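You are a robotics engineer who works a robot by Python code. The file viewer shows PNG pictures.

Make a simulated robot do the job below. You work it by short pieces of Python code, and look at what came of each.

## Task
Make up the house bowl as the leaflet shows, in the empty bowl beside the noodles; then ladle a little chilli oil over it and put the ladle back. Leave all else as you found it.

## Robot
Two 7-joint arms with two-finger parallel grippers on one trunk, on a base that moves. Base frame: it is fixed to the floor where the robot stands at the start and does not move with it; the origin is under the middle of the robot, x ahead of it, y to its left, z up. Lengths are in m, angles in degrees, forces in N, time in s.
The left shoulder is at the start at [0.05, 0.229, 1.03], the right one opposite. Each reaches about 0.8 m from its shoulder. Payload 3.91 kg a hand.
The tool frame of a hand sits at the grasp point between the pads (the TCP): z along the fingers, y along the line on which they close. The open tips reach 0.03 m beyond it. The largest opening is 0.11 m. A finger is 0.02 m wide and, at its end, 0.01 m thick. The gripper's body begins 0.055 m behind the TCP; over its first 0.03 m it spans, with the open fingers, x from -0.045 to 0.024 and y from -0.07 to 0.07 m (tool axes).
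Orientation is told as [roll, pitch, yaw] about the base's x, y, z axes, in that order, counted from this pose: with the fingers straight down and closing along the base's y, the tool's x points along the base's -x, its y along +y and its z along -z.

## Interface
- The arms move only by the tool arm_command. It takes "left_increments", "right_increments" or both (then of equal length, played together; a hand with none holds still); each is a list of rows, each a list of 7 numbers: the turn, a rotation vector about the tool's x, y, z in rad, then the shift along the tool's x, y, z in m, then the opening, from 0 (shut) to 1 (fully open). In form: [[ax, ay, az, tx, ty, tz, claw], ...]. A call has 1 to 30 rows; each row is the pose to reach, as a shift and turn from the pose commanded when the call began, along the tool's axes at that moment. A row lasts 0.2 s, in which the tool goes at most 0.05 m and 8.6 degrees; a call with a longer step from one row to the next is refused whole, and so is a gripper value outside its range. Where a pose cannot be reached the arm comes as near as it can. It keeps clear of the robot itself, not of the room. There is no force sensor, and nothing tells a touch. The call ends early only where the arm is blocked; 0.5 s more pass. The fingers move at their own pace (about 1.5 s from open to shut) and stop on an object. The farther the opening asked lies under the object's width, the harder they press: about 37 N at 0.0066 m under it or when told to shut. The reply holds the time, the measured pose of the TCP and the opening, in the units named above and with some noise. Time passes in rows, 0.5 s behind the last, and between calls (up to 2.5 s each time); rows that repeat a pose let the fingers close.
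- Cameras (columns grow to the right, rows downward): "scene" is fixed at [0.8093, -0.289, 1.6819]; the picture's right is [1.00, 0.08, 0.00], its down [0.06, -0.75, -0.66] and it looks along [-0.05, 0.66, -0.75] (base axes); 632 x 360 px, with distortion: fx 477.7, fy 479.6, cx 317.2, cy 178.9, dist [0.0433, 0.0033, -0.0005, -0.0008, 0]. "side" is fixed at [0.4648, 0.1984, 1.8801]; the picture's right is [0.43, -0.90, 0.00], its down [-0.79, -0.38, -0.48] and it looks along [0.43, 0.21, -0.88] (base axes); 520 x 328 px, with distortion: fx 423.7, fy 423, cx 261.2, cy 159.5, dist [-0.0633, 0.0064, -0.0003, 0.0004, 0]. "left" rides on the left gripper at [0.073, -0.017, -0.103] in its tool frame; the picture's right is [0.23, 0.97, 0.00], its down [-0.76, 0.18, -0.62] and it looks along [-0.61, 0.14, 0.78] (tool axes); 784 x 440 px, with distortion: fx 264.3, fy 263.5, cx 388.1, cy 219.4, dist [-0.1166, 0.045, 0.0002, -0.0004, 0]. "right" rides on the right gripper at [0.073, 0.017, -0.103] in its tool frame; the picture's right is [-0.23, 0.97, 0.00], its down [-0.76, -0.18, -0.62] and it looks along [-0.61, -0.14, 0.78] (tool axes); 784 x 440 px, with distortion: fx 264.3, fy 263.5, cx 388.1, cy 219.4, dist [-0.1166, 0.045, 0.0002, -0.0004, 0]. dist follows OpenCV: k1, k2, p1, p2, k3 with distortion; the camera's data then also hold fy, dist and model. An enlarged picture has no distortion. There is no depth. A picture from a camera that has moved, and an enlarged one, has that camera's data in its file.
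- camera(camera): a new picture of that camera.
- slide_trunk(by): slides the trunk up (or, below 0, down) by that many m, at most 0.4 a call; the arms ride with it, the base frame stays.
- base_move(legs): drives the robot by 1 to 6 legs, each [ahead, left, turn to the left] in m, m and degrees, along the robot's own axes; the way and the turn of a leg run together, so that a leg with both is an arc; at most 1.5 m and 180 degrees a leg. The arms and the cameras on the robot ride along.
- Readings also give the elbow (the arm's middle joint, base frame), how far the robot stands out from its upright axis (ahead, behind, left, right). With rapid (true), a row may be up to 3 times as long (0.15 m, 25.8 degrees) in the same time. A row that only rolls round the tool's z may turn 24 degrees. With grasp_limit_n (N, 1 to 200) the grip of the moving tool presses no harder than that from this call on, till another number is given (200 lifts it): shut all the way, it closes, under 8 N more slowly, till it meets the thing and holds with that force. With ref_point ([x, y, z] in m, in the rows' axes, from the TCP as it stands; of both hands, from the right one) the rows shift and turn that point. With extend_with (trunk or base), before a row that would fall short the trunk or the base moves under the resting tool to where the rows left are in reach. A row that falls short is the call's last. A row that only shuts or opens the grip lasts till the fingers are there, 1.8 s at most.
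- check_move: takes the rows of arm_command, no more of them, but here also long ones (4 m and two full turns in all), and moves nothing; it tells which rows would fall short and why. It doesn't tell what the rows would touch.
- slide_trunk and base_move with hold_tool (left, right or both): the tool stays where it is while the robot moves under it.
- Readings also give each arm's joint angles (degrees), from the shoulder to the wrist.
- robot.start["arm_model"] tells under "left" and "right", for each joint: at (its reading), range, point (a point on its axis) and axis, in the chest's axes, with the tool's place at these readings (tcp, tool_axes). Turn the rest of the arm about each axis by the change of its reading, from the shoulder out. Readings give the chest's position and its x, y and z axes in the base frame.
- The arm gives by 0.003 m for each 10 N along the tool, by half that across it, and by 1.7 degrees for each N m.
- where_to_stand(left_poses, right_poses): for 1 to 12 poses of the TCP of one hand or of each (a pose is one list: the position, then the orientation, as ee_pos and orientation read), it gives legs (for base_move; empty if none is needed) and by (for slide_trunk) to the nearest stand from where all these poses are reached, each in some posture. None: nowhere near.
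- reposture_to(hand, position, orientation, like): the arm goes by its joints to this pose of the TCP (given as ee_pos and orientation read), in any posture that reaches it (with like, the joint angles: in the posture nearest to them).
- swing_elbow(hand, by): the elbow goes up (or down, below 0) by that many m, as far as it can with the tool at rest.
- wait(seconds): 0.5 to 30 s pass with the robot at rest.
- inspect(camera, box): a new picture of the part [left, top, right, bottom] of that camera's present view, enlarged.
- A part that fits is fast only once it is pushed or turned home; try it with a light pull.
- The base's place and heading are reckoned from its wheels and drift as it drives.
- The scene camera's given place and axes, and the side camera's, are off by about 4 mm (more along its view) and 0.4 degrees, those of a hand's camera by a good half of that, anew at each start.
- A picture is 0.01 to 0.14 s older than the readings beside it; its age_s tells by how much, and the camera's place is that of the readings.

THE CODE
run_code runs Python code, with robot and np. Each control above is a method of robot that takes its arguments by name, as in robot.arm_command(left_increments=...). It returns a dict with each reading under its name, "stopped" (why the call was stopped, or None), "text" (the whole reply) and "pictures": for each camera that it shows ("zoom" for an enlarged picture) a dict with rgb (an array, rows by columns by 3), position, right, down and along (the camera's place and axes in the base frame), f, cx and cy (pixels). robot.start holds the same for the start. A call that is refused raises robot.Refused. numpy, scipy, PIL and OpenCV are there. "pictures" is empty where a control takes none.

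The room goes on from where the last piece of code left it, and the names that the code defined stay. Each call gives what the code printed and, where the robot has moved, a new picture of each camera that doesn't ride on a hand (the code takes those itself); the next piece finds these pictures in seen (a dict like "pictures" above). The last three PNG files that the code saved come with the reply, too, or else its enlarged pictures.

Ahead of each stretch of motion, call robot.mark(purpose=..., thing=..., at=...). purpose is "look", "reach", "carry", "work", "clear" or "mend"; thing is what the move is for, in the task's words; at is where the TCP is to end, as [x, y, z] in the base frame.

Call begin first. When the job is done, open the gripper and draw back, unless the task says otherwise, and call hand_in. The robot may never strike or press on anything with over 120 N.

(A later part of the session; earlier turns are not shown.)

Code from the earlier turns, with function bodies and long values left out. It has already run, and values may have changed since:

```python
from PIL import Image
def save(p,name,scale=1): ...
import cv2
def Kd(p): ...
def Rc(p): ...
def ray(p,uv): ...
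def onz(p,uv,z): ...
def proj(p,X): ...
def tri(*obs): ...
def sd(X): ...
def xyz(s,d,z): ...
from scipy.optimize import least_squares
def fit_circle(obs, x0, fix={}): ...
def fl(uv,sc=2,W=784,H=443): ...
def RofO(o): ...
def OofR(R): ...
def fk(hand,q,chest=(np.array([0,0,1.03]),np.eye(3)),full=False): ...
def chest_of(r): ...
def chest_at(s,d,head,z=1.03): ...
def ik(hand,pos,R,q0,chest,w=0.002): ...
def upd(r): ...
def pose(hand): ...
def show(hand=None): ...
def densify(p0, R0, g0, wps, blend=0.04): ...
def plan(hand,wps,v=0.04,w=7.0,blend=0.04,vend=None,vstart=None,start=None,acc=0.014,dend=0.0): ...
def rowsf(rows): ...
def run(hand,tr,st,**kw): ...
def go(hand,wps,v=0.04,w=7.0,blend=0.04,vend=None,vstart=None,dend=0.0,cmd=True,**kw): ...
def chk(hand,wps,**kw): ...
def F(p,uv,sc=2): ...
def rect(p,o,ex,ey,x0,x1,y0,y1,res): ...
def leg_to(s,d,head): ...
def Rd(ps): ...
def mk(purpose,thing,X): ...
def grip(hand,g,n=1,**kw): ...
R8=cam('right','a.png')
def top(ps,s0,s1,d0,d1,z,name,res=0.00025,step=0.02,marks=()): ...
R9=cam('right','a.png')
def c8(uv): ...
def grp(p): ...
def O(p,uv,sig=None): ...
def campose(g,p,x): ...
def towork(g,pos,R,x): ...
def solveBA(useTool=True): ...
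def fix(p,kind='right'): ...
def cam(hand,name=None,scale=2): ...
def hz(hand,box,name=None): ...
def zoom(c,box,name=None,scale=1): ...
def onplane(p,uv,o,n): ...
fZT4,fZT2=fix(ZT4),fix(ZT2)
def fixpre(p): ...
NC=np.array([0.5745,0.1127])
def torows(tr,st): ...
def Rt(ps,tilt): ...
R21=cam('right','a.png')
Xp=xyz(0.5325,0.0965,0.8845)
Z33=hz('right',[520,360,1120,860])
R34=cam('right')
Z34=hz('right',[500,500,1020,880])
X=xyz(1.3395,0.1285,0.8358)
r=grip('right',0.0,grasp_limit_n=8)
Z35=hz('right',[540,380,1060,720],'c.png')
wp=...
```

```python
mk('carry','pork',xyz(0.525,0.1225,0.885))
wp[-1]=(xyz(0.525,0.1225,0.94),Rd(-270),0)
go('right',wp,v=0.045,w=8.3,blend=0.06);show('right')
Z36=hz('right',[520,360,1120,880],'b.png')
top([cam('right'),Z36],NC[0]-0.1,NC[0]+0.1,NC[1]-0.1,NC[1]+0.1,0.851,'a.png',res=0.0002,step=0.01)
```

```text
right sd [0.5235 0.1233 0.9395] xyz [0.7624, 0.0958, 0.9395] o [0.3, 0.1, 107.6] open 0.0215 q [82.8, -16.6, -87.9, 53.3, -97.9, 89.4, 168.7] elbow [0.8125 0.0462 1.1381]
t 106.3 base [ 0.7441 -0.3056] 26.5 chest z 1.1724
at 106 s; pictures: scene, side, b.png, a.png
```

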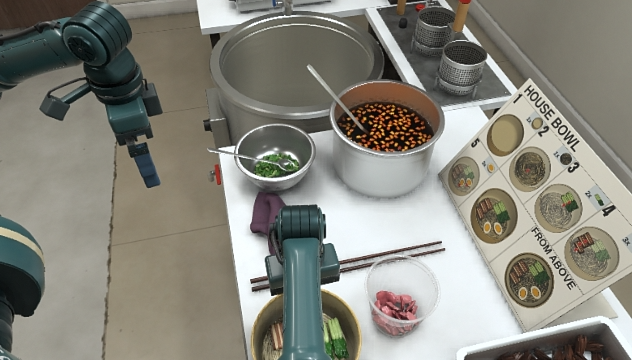

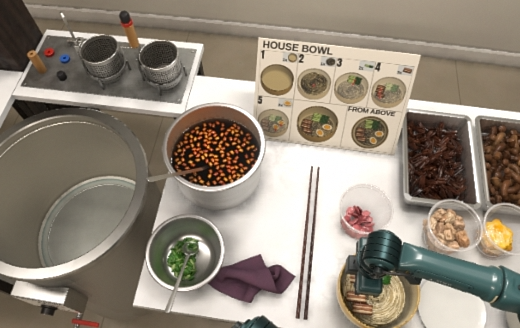

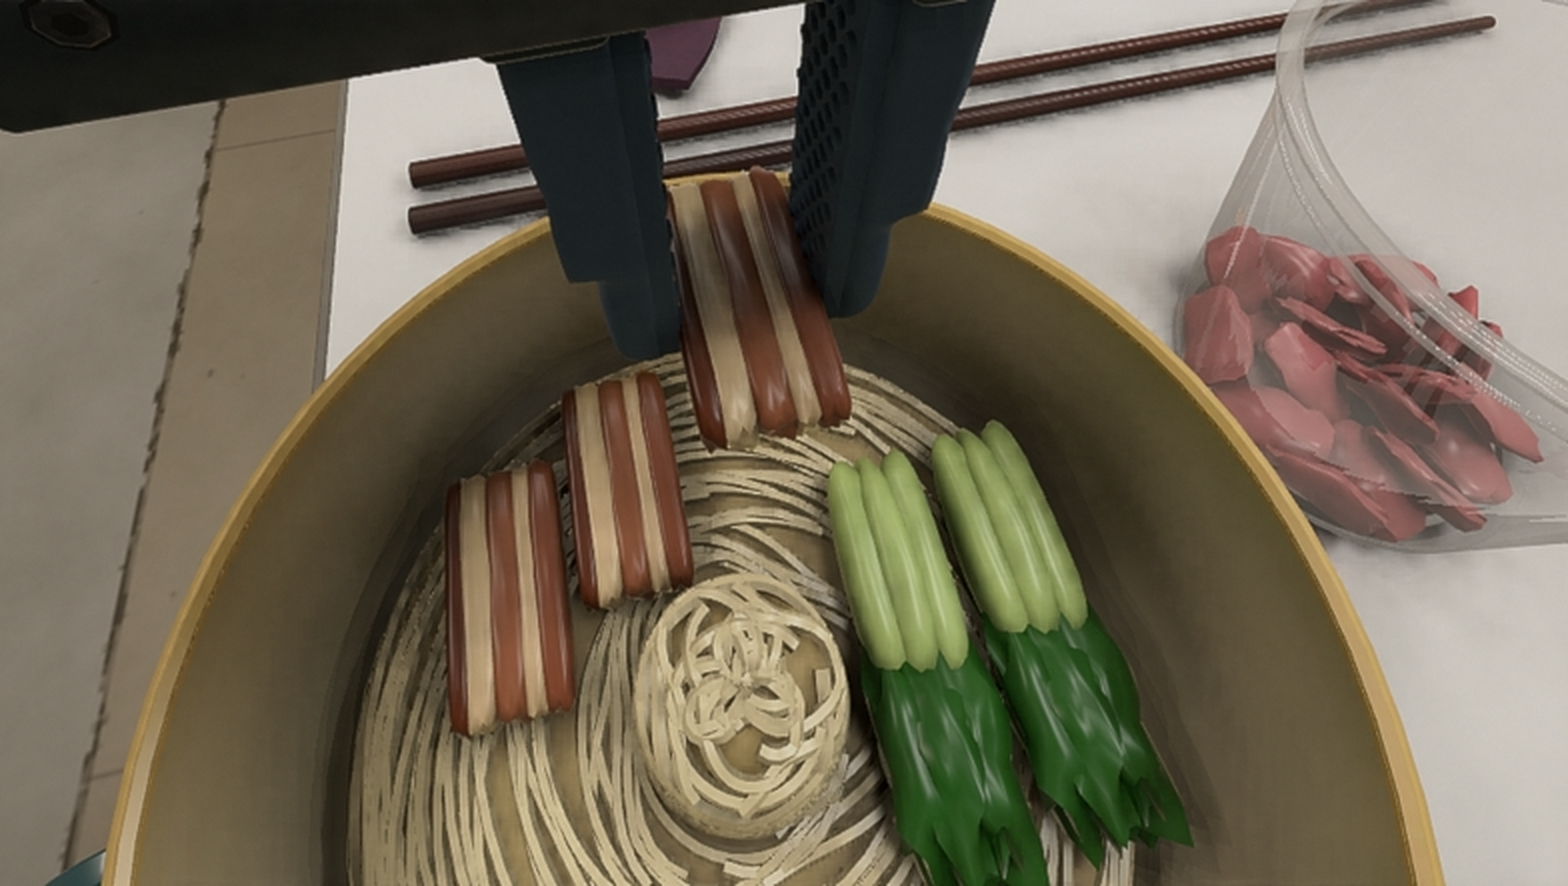

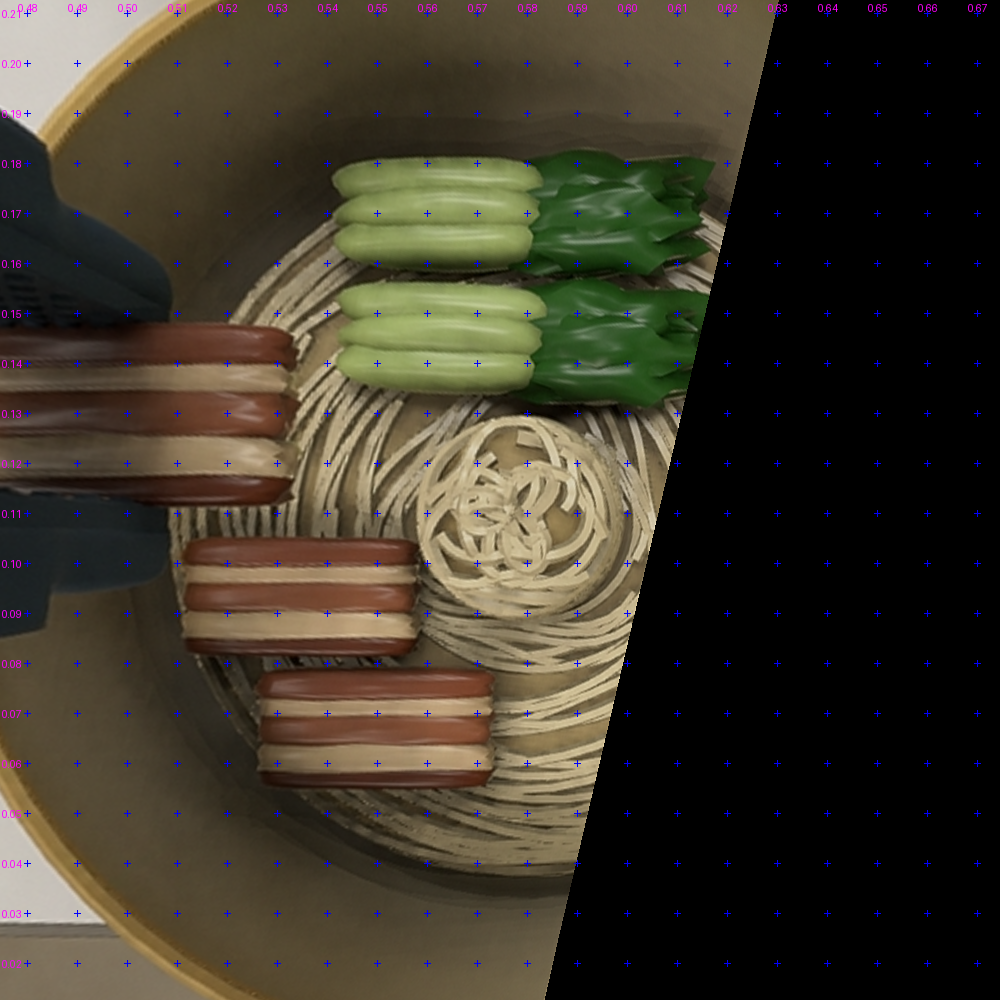

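```python
pr,Rr=pose('right')
cs=np.array([sd(onz(Z36,F(Z36,uv),pr[2]-0.027)) for uv in [(703,442),(850,412),(775,172),(668,190)]]);print(cs,cs.mean(0),sd(pr))
off=cs.mean(0)[:2]-sd(pr)[:2]
T=np.array([0.5335,0.1195])-off;print(T)
Xp=xyz(T[0],T[1],0.8845);mk('carry','pork',Xp)
go('right',[(xyz(T[0],T[1],0.915),Rd(-270),0),(Xp,Rd(-270),0)],v=0.022,vend=0.003,dend=0.004);show('right')
Z37=hz('right',[540,380,1060,760],'b.png')
```

```text
[[0.5507 0.1102 0.9125]
 [0.5515 0.1334 0.9125]
 [0.5045 0.1339 0.9125]
 [0.5038 0.1134 0.9125]] [0.5276 0.1227 0.9125] [0.5235 0.1233 0.9395]
[0.5294 0.1201]
right sd [0.5286 0.1199 0.8843] xyz [0.7607, 0.0899, 0.8843] o [0.3, 0.0, 107.6] open 0.0215 q [77.3, -16.0, -91.6, 52.9, -100.7, 84.3, 168.4] elbow [0.8164 0.04   1.1111]
t 107.5 base [ 0.7441 -0.3056] 26.5 chest z 1.1724
at 108 s; pictures: scene, side, b.png
```

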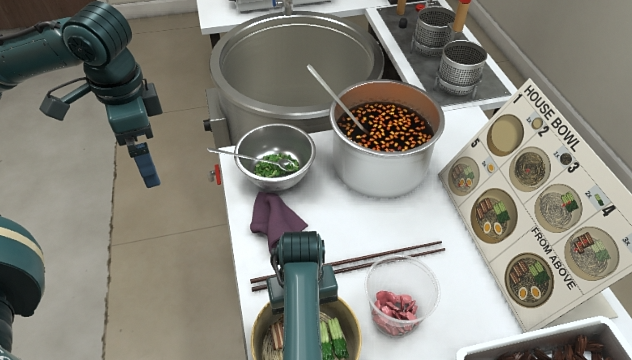

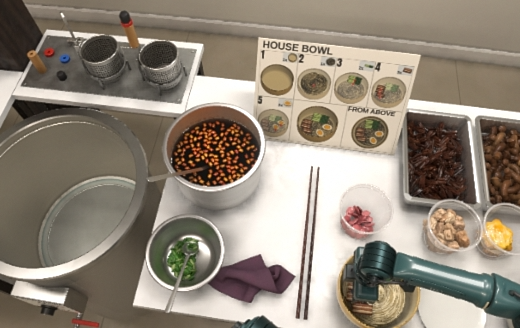

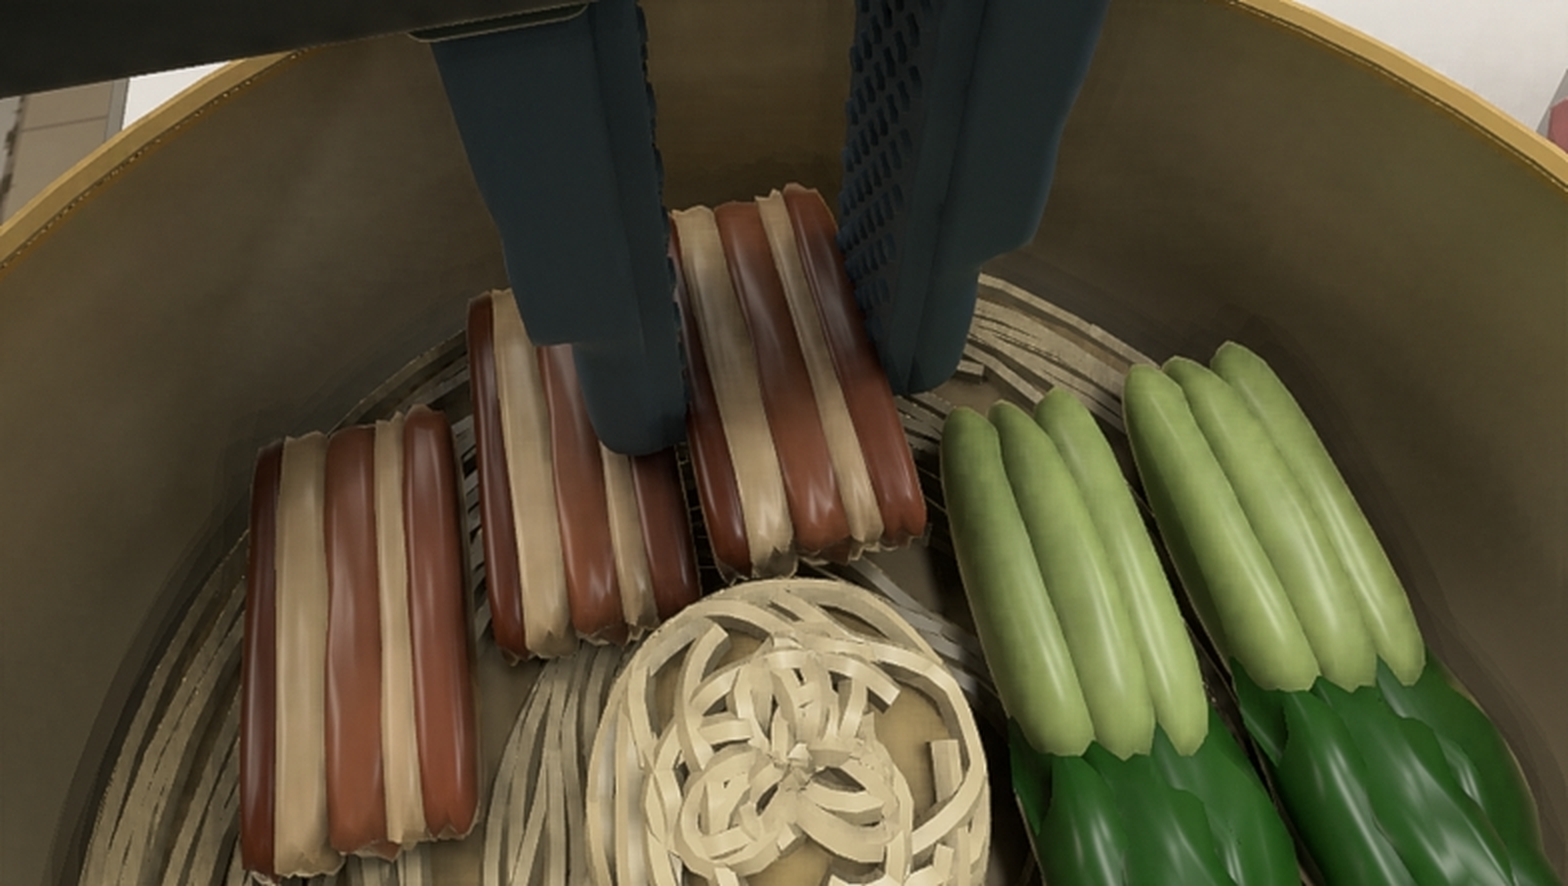

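```python
cupB8=[F(R8,x) for x in [(410,672),(490,700),(530,780),(515,870),(160,868),(240,770),(330,700)]]
cupB9=[F(R9,x) for x in [(1560,603),(1460,600),(1395,625),(1360,680),(1360,760),(1395,860)]]
cupB21=[F(R21,x) for x in [(1150,320),(1160,375),(1220,425),(1330,472),(1450,497),(1550,500),(1450,330),(1330,302)]]
c,e=fit_circle([(fix(R8),cupB8),(fix(R9),cupB9),(R21,cupB21)],[1.1,-0.5,0.91,0.07]);print('cupB',sd(c[:3]),c[3],e)
mk('clear','pork',Xp+[0,0,0.08])
grip('right',0.25)
go('right',[(xyz(T[0],T[1],0.965),Rd(-270),0.25)],v=0.035,vstart=0.004,vend=0.03)
Z38=hz('right',[520,360,1120,880],'b.png')
X=xyz(1.172,0.158,0.95);mk('reach','egg halves',X)
wp=[(xyz(0.585,0.12,1.035),Rd(-262),0.3),(xyz(0.92,0.135,1.06),Rd(-258),0.42),(xyz(1.16,0.156,1.04),Rd(-258),0.44),(X,Rd(-258),0.44)]
go('right',wp,v=0.045,w=8.3,blend=0.06,vstart=0.02);show('right')
R39=cam('right','c.png');Z39=hz('right',[620,520,1000,780])
top([R39,Z39],1.11,1.23,0.11,0.23,0.817,'a.png',res=0.000125,step=0.01)
```

```text
cupB [1.17   0.2991 0.9065] 0.06966966362460833 0.004156083466269583
right sd [1.1734 0.1588 0.9474] xyz [0.9917, -0.5133, 0.9474] o [0.5, 0.2, 119.5] open 0.0473 q [76.6, 84.5, -82.1, 96.5, -91.9, 85.2, 99.1] elbow [ 1.2599 -0.1247  1.1657]
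t 113.6 base [ 0.7441 -0.3056] 26.5 chest z 1.1755
at 114 s; pictures: scene, side, b.png, c.png, a.png
```

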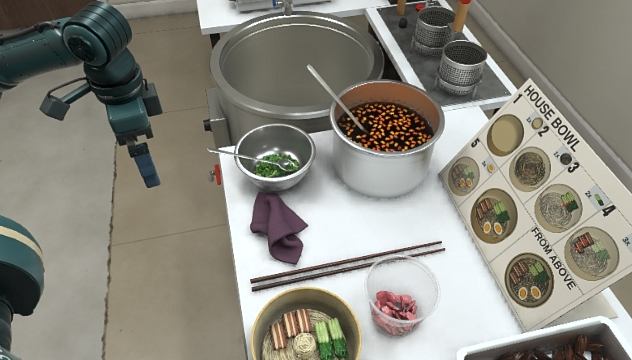

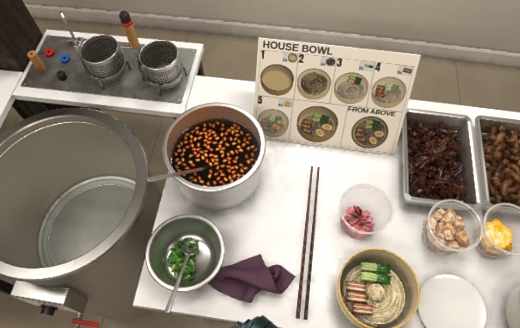

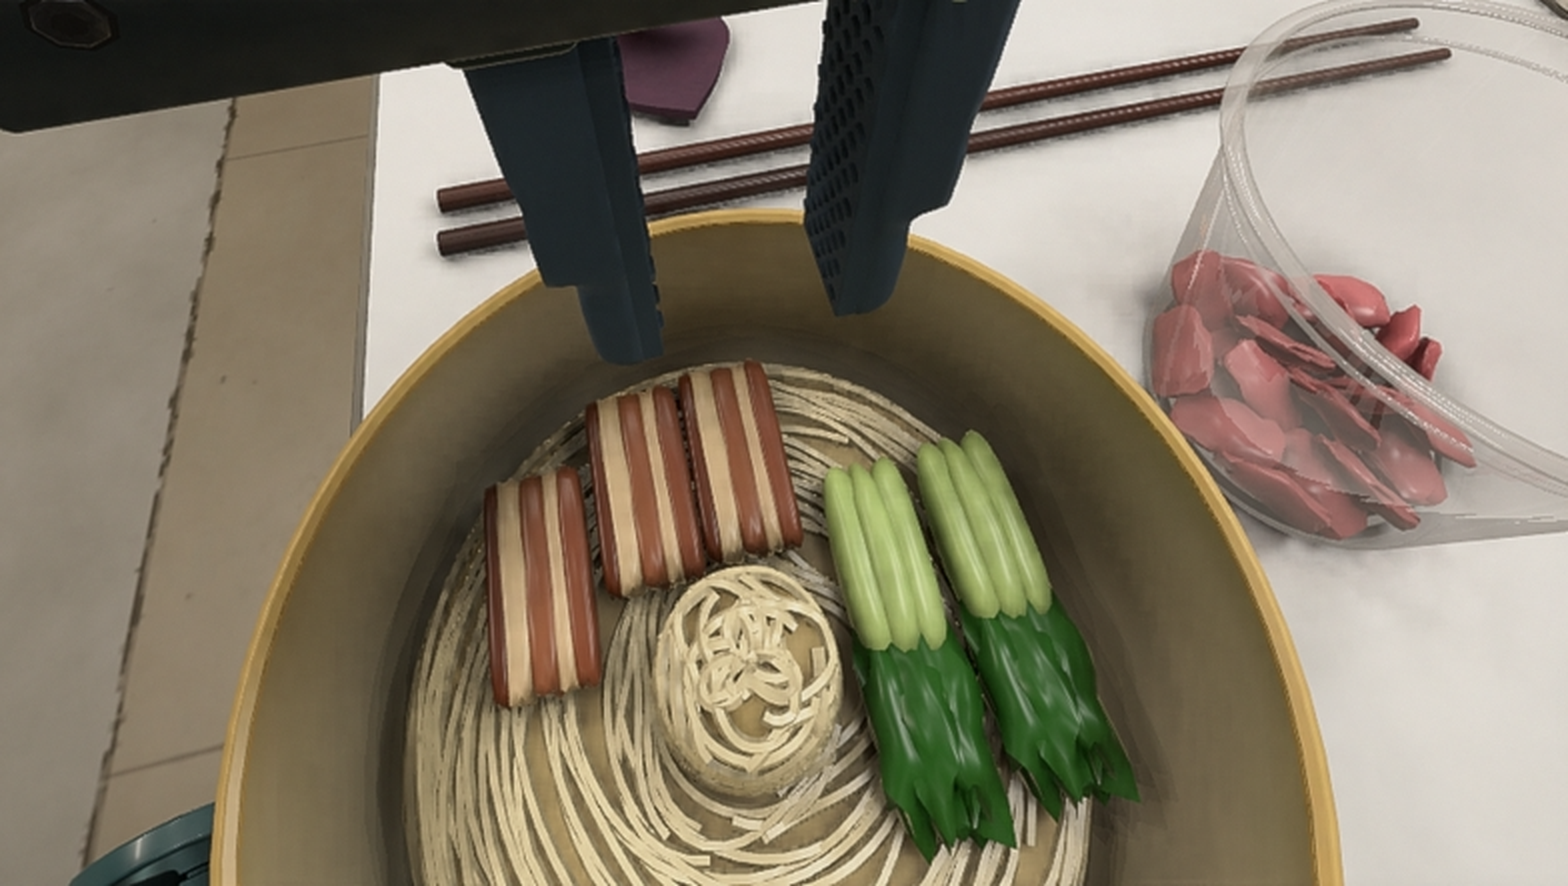

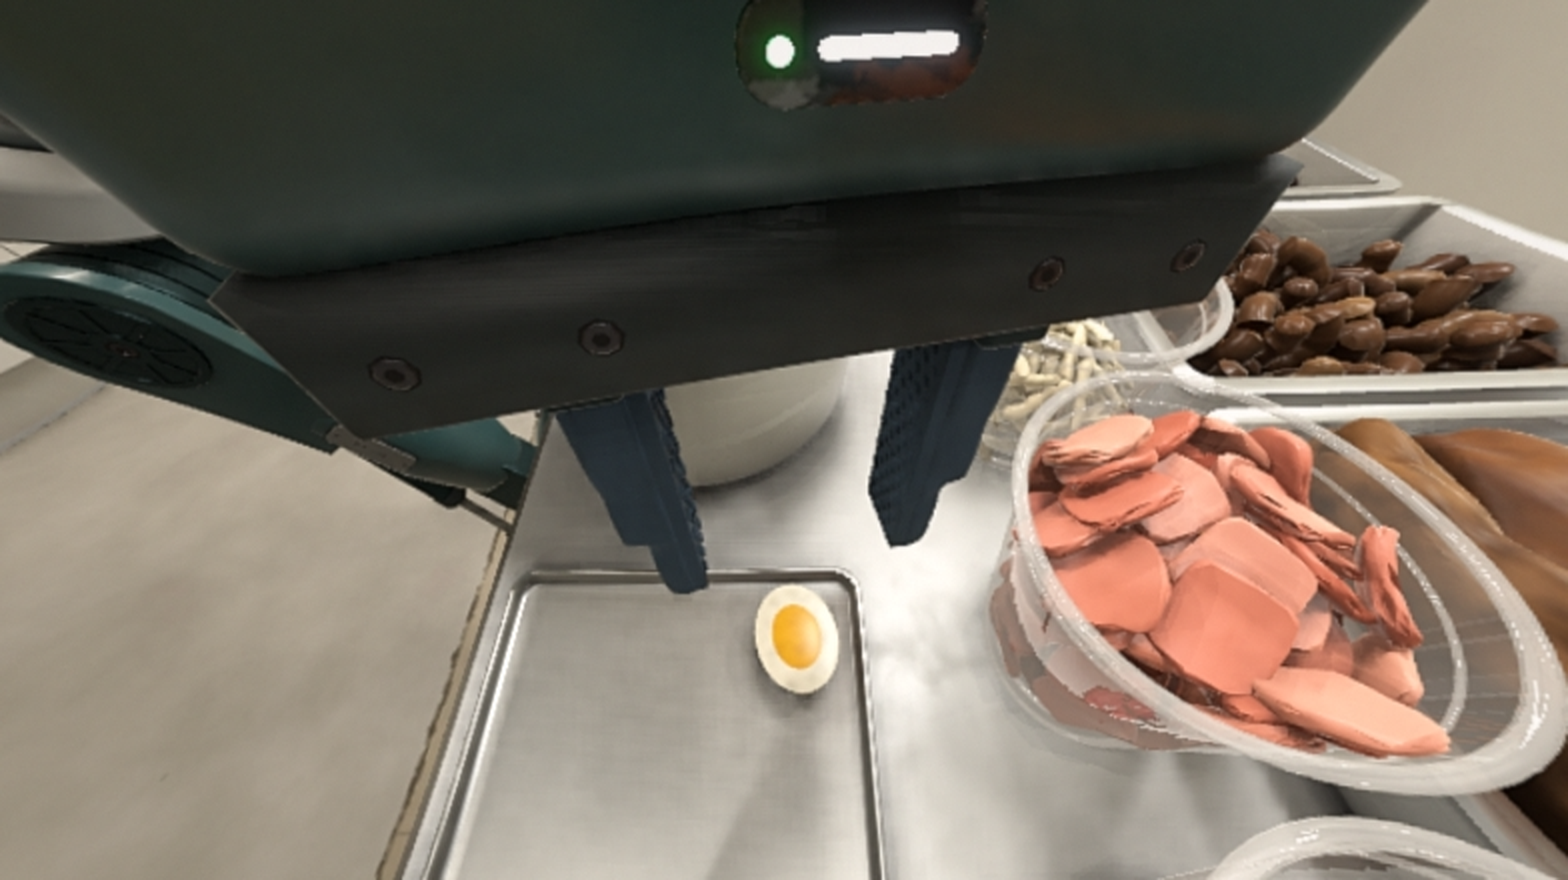

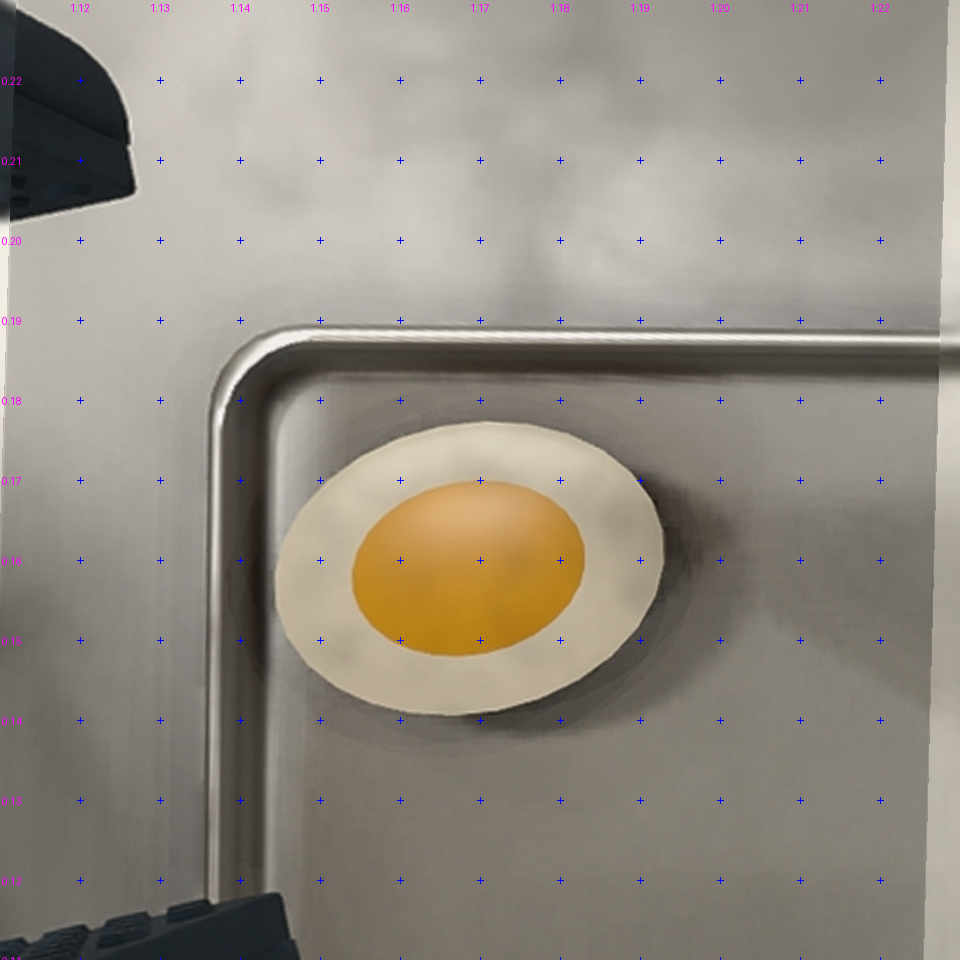

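```python
def yolk(p):
    im=p['rgb'].astype(int);m=((im[...,0]-im[...,2])>70)&((im[...,1]-im[...,2])>38)&(im[...,0]>110)&(im[...,0]>im[...,1]+20)
    m=cv2.morphologyEx(m.astype(np.uint8),cv2.MORPH_OPEN,np.ones((5,5),np.uint8))
    cs,_=cv2.findContours(m,cv2.RETR_EXTERNAL,cv2.CHAIN_APPROX_NONE);c=max(cs,key=cv2.contourArea)[:,0,:].astype(float)
    H,W=m.shape;c=c[(c[:,0]>2)&(c[:,0]<W-3)&(c[:,1]>2)&(c[:,1]<H-3)]
    return c[::max(1,len(c)//40)]
def fit_ell(ps,x0):
    cs=[[ray(p,uv) for uv in yolk(p)] for p in ps]
    def res(x):
        out=[]
        for k,rs in enumerate(cs):
            for o,v in rs:
                X=sd(o+v*(x[2]-o[2])/v[2]);d=X[:2]-x[:2]-x[6+2*k:8+2*k];c,s=np.cos(x[5]),np.sin(x[5])
                out.append((np.hypot((c*d[0]+s*d[1])/x[3],(-s*d[0]+c*d[1])/x[4])-1)*0.013/0.0003)
        return np.r_[out,x[6:]/0.0012]
    s=least_squares(res,np.r_[x0,np.zeros(2*len(ps))],loss='soft_l1',x_scale=0.01);return s.x[:5],np.degrees(s.x[5]),s.x[6:],np.median(np.abs(s.fun))
print(fit_ell([Z39,fZT2,fZT4],[1.17,0.16,0.818,0.014,0.01,0.2]))
print(fit_ell([Z34,Z35],[1.40,0.137,0.818,0.014,0.01,1.2]))
```

```text
(array([1.1703, 0.1596, 0.8182, 0.0144, 0.0106]), np.float64(11.275847526616959), array([-0.0014, -0.0007,  0.0001,  0.0011,  0.0012, -0.0002]), np.float64(0.3366160274523611))
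(array([1.3955, 0.1418, 0.8246, 0.014 , 0.0103]), np.float64(66.31556173124176), array([ 0.0002, -0.0003, -0.0002,  0.0003]), np.float64(0.19778025765676016))
at 114 s; pictures: none, as the robot has not moved
```

```python
X=xyz(1.1698,0.159,0.8412);mk('reach','egg halves',X)
go('right',[(xyz(1.1698,0.159,0.89),Rd(-258.7),0.42),(X,Rd(-258.7),0.40)],v=0.028,vend=0.003,dend=0.005);show('right')
Z40=hz('right',[540,380,1060,720],'b.png')
r=grip('right',0.0,grasp_limit_n=5);show('right')
Z41=hz('right',[540,380,1060,720],'a.png')
```

```text
right sd [1.1709 0.1594 0.8402] xyz [0.9915, -0.5108, 0.8402] o [0.0, 0.2, 118.7] open 0.0451 q [67.3, 79.3, -90.5, 90.6, -95.0, 67.4, 100.2] elbow [ 1.2519 -0.1047  1.1463]
t 115.3 base [ 0.7441 -0.3056] 26.5 chest z 1.1774
right sd [1.1707 0.1596 0.8402] xyz [0.9916, -0.5105, 0.8402] o [0.2, -0.2, 118.8] open 0.0334 q [67.2, 79.2, -90.3, 90.3, -94.4, 67.5, 99.7] elbow [ 1.2509 -0.1068  1.1465]
t 116.9 base [ 0.7441 -0.3056] 26.5 chest z 1.1773
at 117 s; pictures: scene, side, b.png, a.png
```

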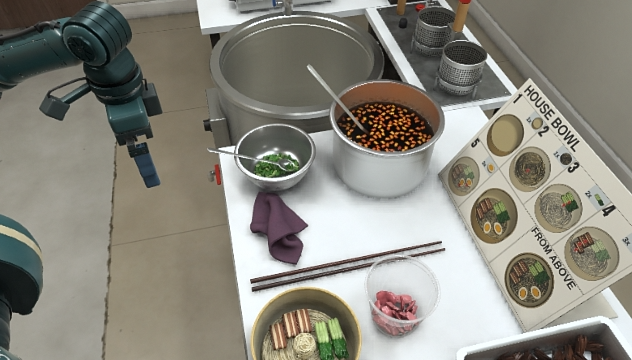

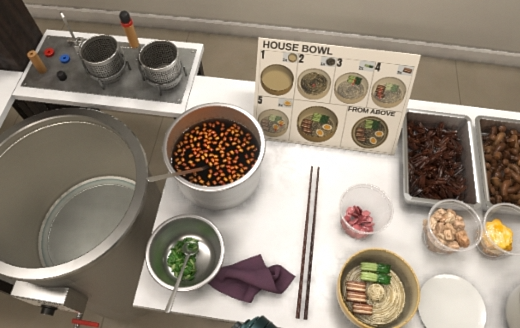

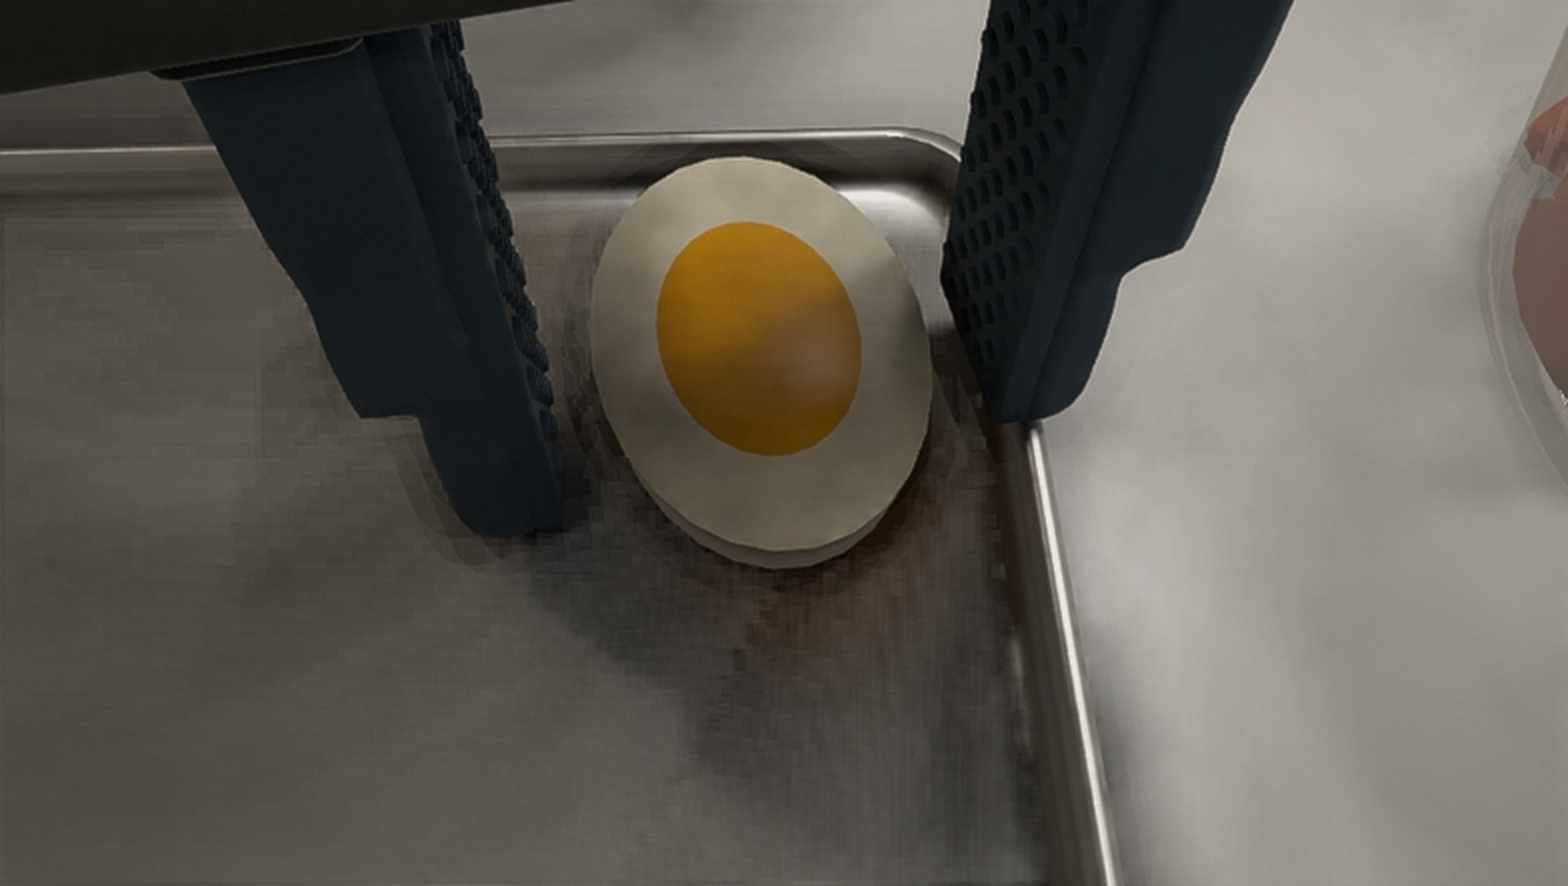

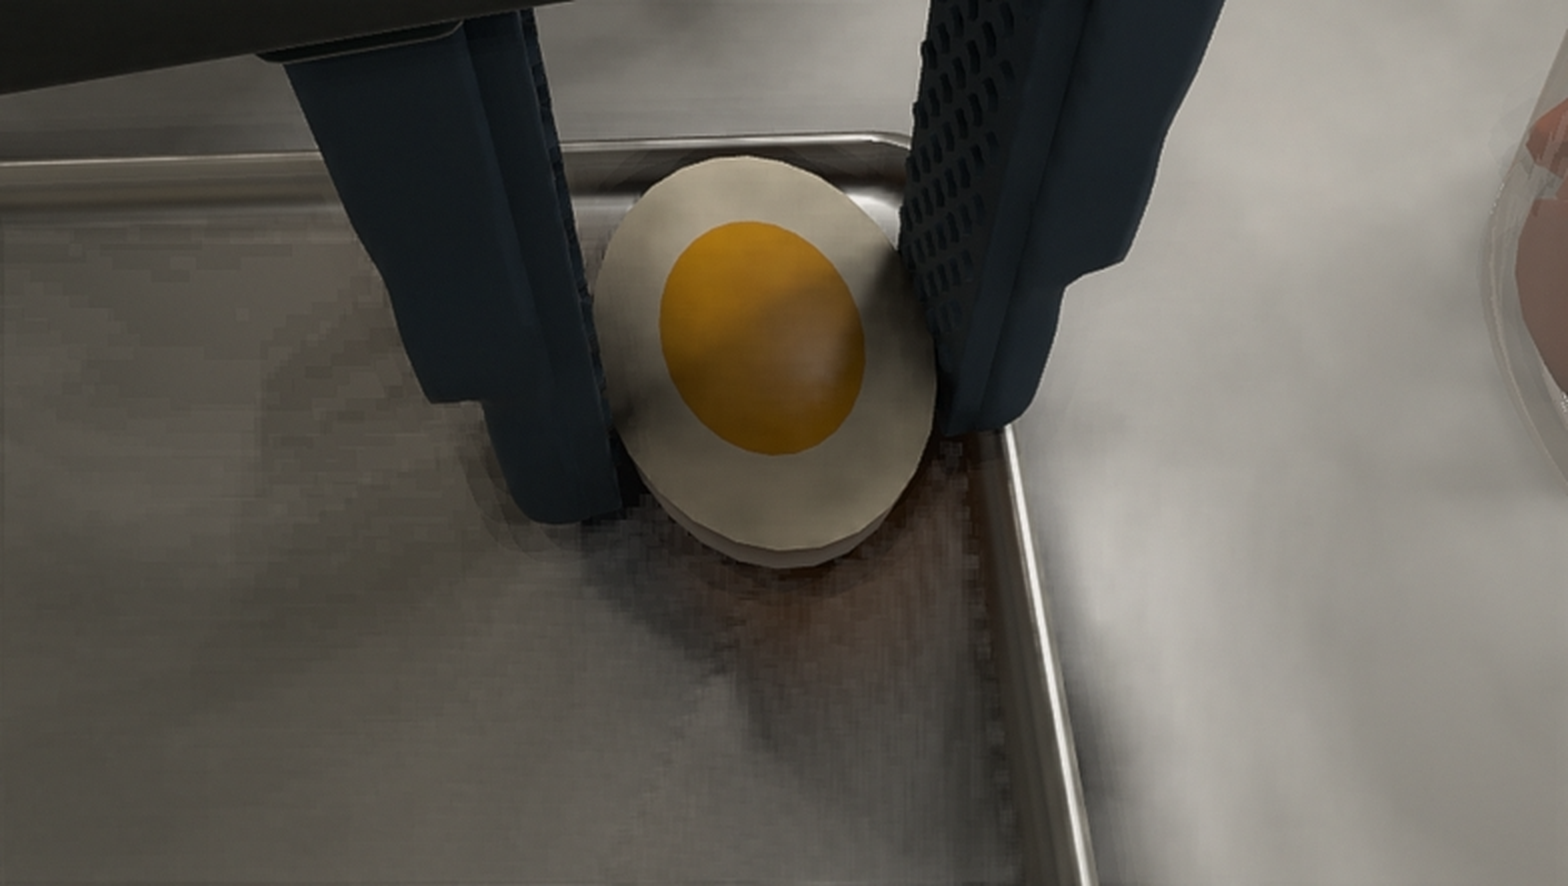

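```python
mk('carry','egg halves',xyz(0.603,0.068,0.882))
wp=[(xyz(1.1703,0.158,0.96),Rd(-258.7),0),(xyz(1.14,0.15,1.04),Rd(-250),0),(xyz(0.9,0.11,1.055),Rd(-205),0),(xyz(0.645,0.073,1.02),Rd(-156),0),(xyz(0.603,0.068,0.945),Rd(-149),0)]
go('right',wp,v=0.045,w=8.0,blend=0.06);show('right')
Z42=hz('right',[560,380,1160,880],'b.png')
top([cam('right'),Z42],NC[0]-0.1,NC[0]+0.1,NC[1]-0.1,NC[1]+0.1,0.847,'a.png',res=0.0002,step=0.01)
```

```text
right sd [0.6038 0.0674 0.9446] xyz [0.7332, 0.0024, 0.9446] o [-0.1, -0.3, -131.3] open 0.0334 q [81.6, 1.3, -88.7, 88.1, -98.1, 90.7, 64.6] elbow [0.906  0.0798 1.1293]
t 121.6 base [ 0.7441 -0.3056] 26.5 chest z 1.1758
at 122 s; pictures: scene, side, b.png, a.png
```

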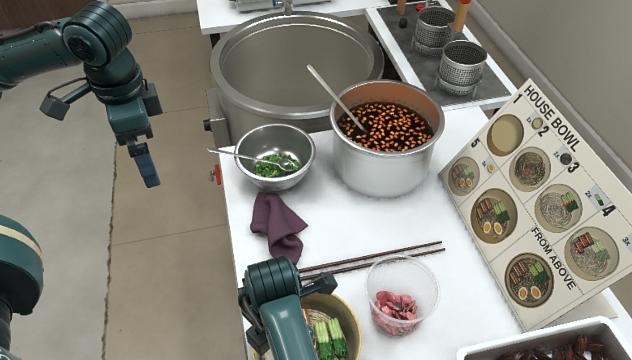

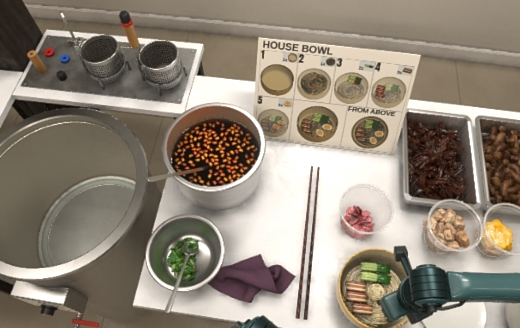

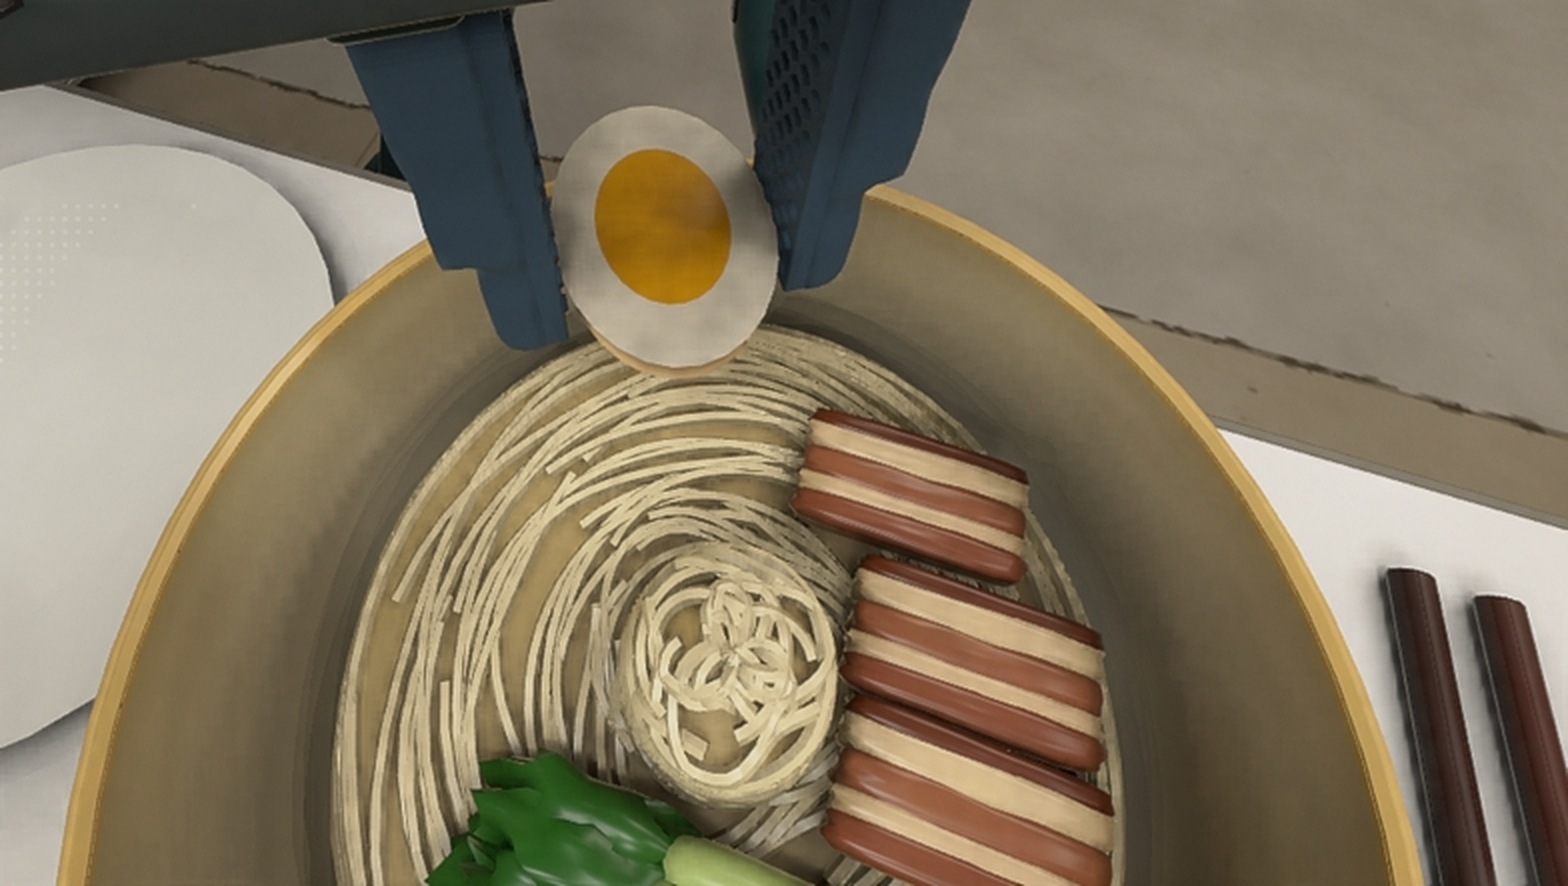

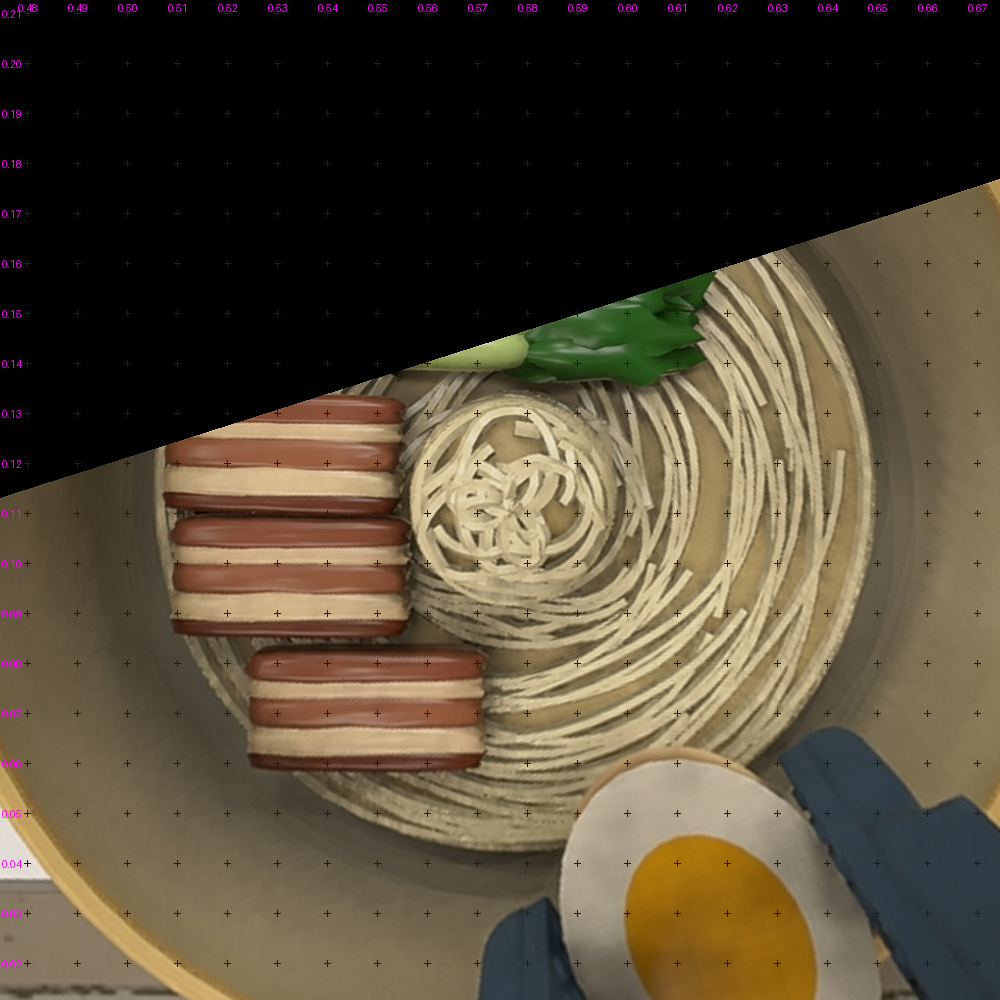

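```python
Xp=xyz(0.6045,0.0702,0.882);mk('carry','egg halves',Xp)
go('right',[(xyz(0.6045,0.0702,0.915),Rd(-149),0),(Xp,Rd(-149),0)],v=0.022,vend=0.003,dend=0.004);show('right')
Z43=hz('right',[540,380,1060,760])
mk('clear','egg halves',Xp+[0,0,0.08])
grip('right',0.365)
Z44=hz('right',[540,380,1060,760])
go('right',[(xyz(0.6045,0.0702,0.965),Rd(-149),0.365)],v=0.035,vstart=0.004,vend=0.03)
Z45=hz('right',[560,380,1160,880],'b.png')
Image.fromarray(np.hstack([Z43['rgb'][::-1,::-1],Z44['rgb'][::-1,::-1]])).save('c.png')
X=xyz(1.396,0.140,0.945);mk('reach','egg halves',X)
wp=[(xyz(0.66,0.078,1.035),Rd(-152),0.4),(xyz(0.98,0.11,1.06),Rd(-178),0.43),(xyz(1.35,0.135,1.025),Rd(-200),0.43),(X,Rd(-203.5),0.43)]
chk('right',wp+[(xyz(1.396,0.14,0.84),Rd(-203.5),0.43)],v=0.045)
```

```text
right sd [0.6048 0.0698 0.8818] xyz [0.7358, 0.0022, 0.8818] o [-0.1, -0.3, -131.4] open 0.0334 q [76.2, 1.1, -93.6, 85.1, -103.2, 85.0, 63.0] elbow [0.9044 0.0709 1.1019]
t 123.0 base [ 0.7441 -0.3056] 26.5 chest z 1.1758
24 every row is in reach
at 126 s; pictures: scene, side, b.png, c.png
```

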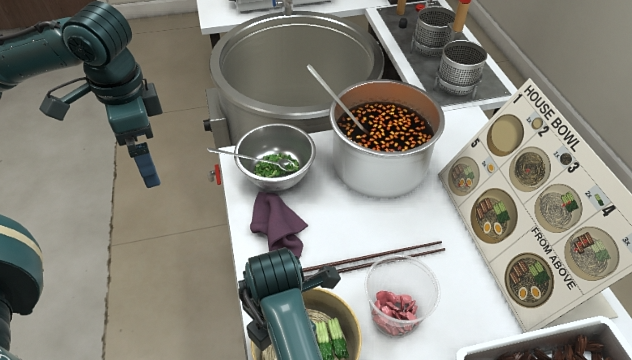

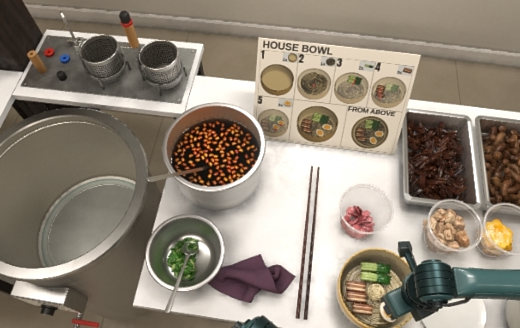

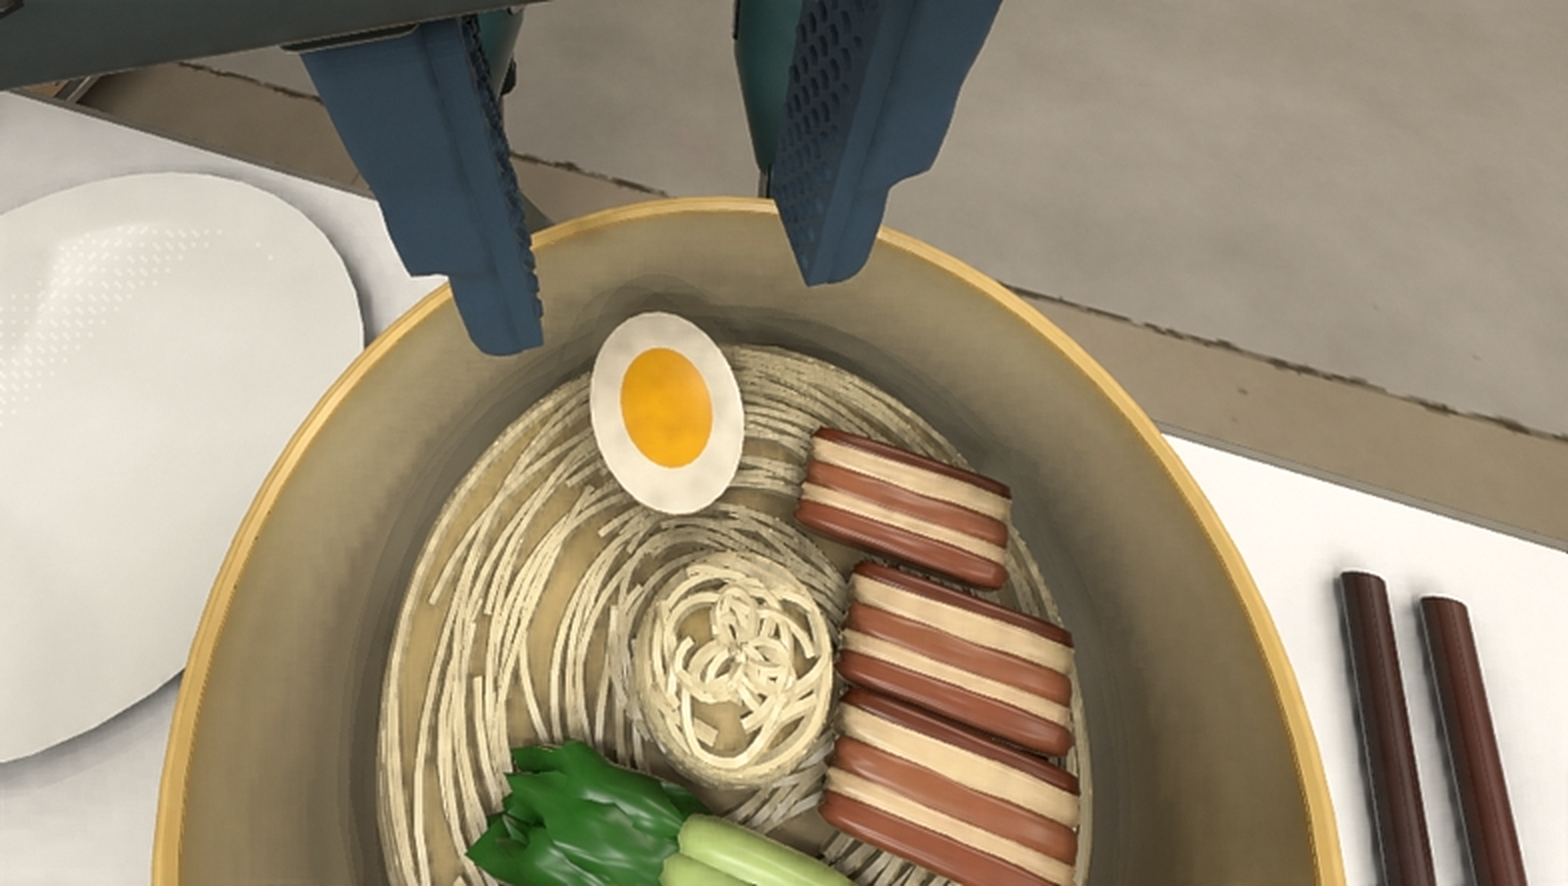

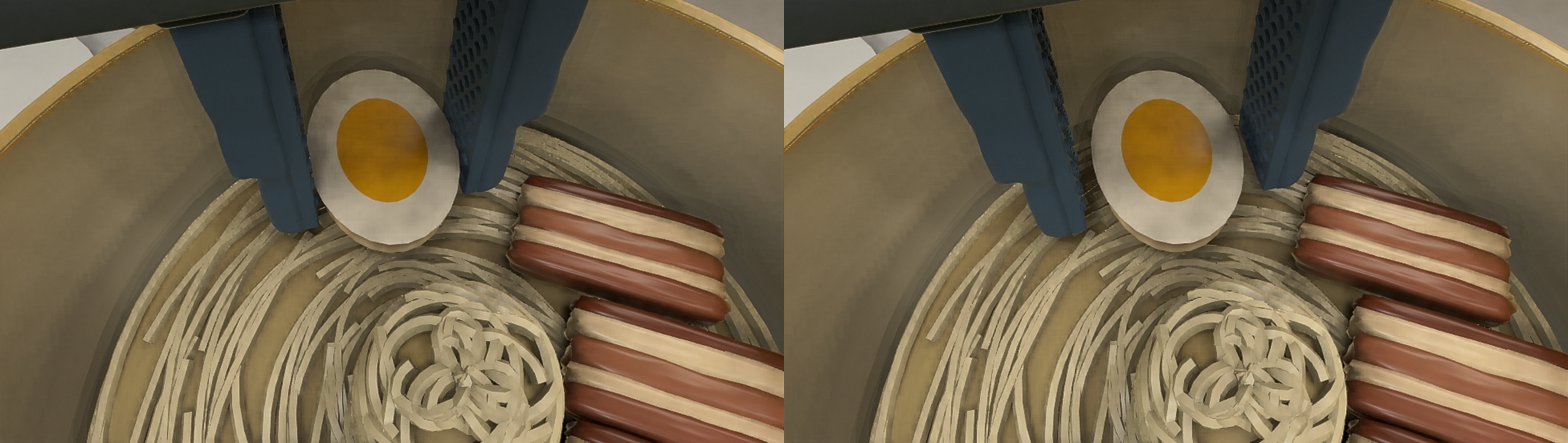

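```python
go('right',wp,v=0.045,w=8.3,blend=0.06,vstart=0.02);show('right')
R46=cam('right','b.png');Z46=hz('right',[620,520,1000,780])
top([R46,Z46],1.33,1.47,0.07,0.21,0.821,'a.png',res=0.00015,step=0.01)
c=np.array([sd(onz(Z46,uv,0.821))[:2] for uv in yolk(Z46)]);el=cv2.fitEllipse((c*1000).astype(np.float32));print(el)
```

```text
right sd [1.3959 0.1423 0.9451] xyz [1.0429, -0.7305, 0.9451] o [0.0, -0.4, 174.3] open 0.0473 q [69.9, 83.6, -76.0, 51.3, -87.8, 84.3, -0.4] elbow [ 1.2585 -0.122   1.163 ]
t 130.5 base [ 0.7441 -0.3056] 26.5 chest z 1.1802
((1394.761962890625, 139.66783142089844), (20.972795486450195, 28.771812438964844), 156.4951629638672)
at 130 s; pictures: scene, side, b.png, a.png
```

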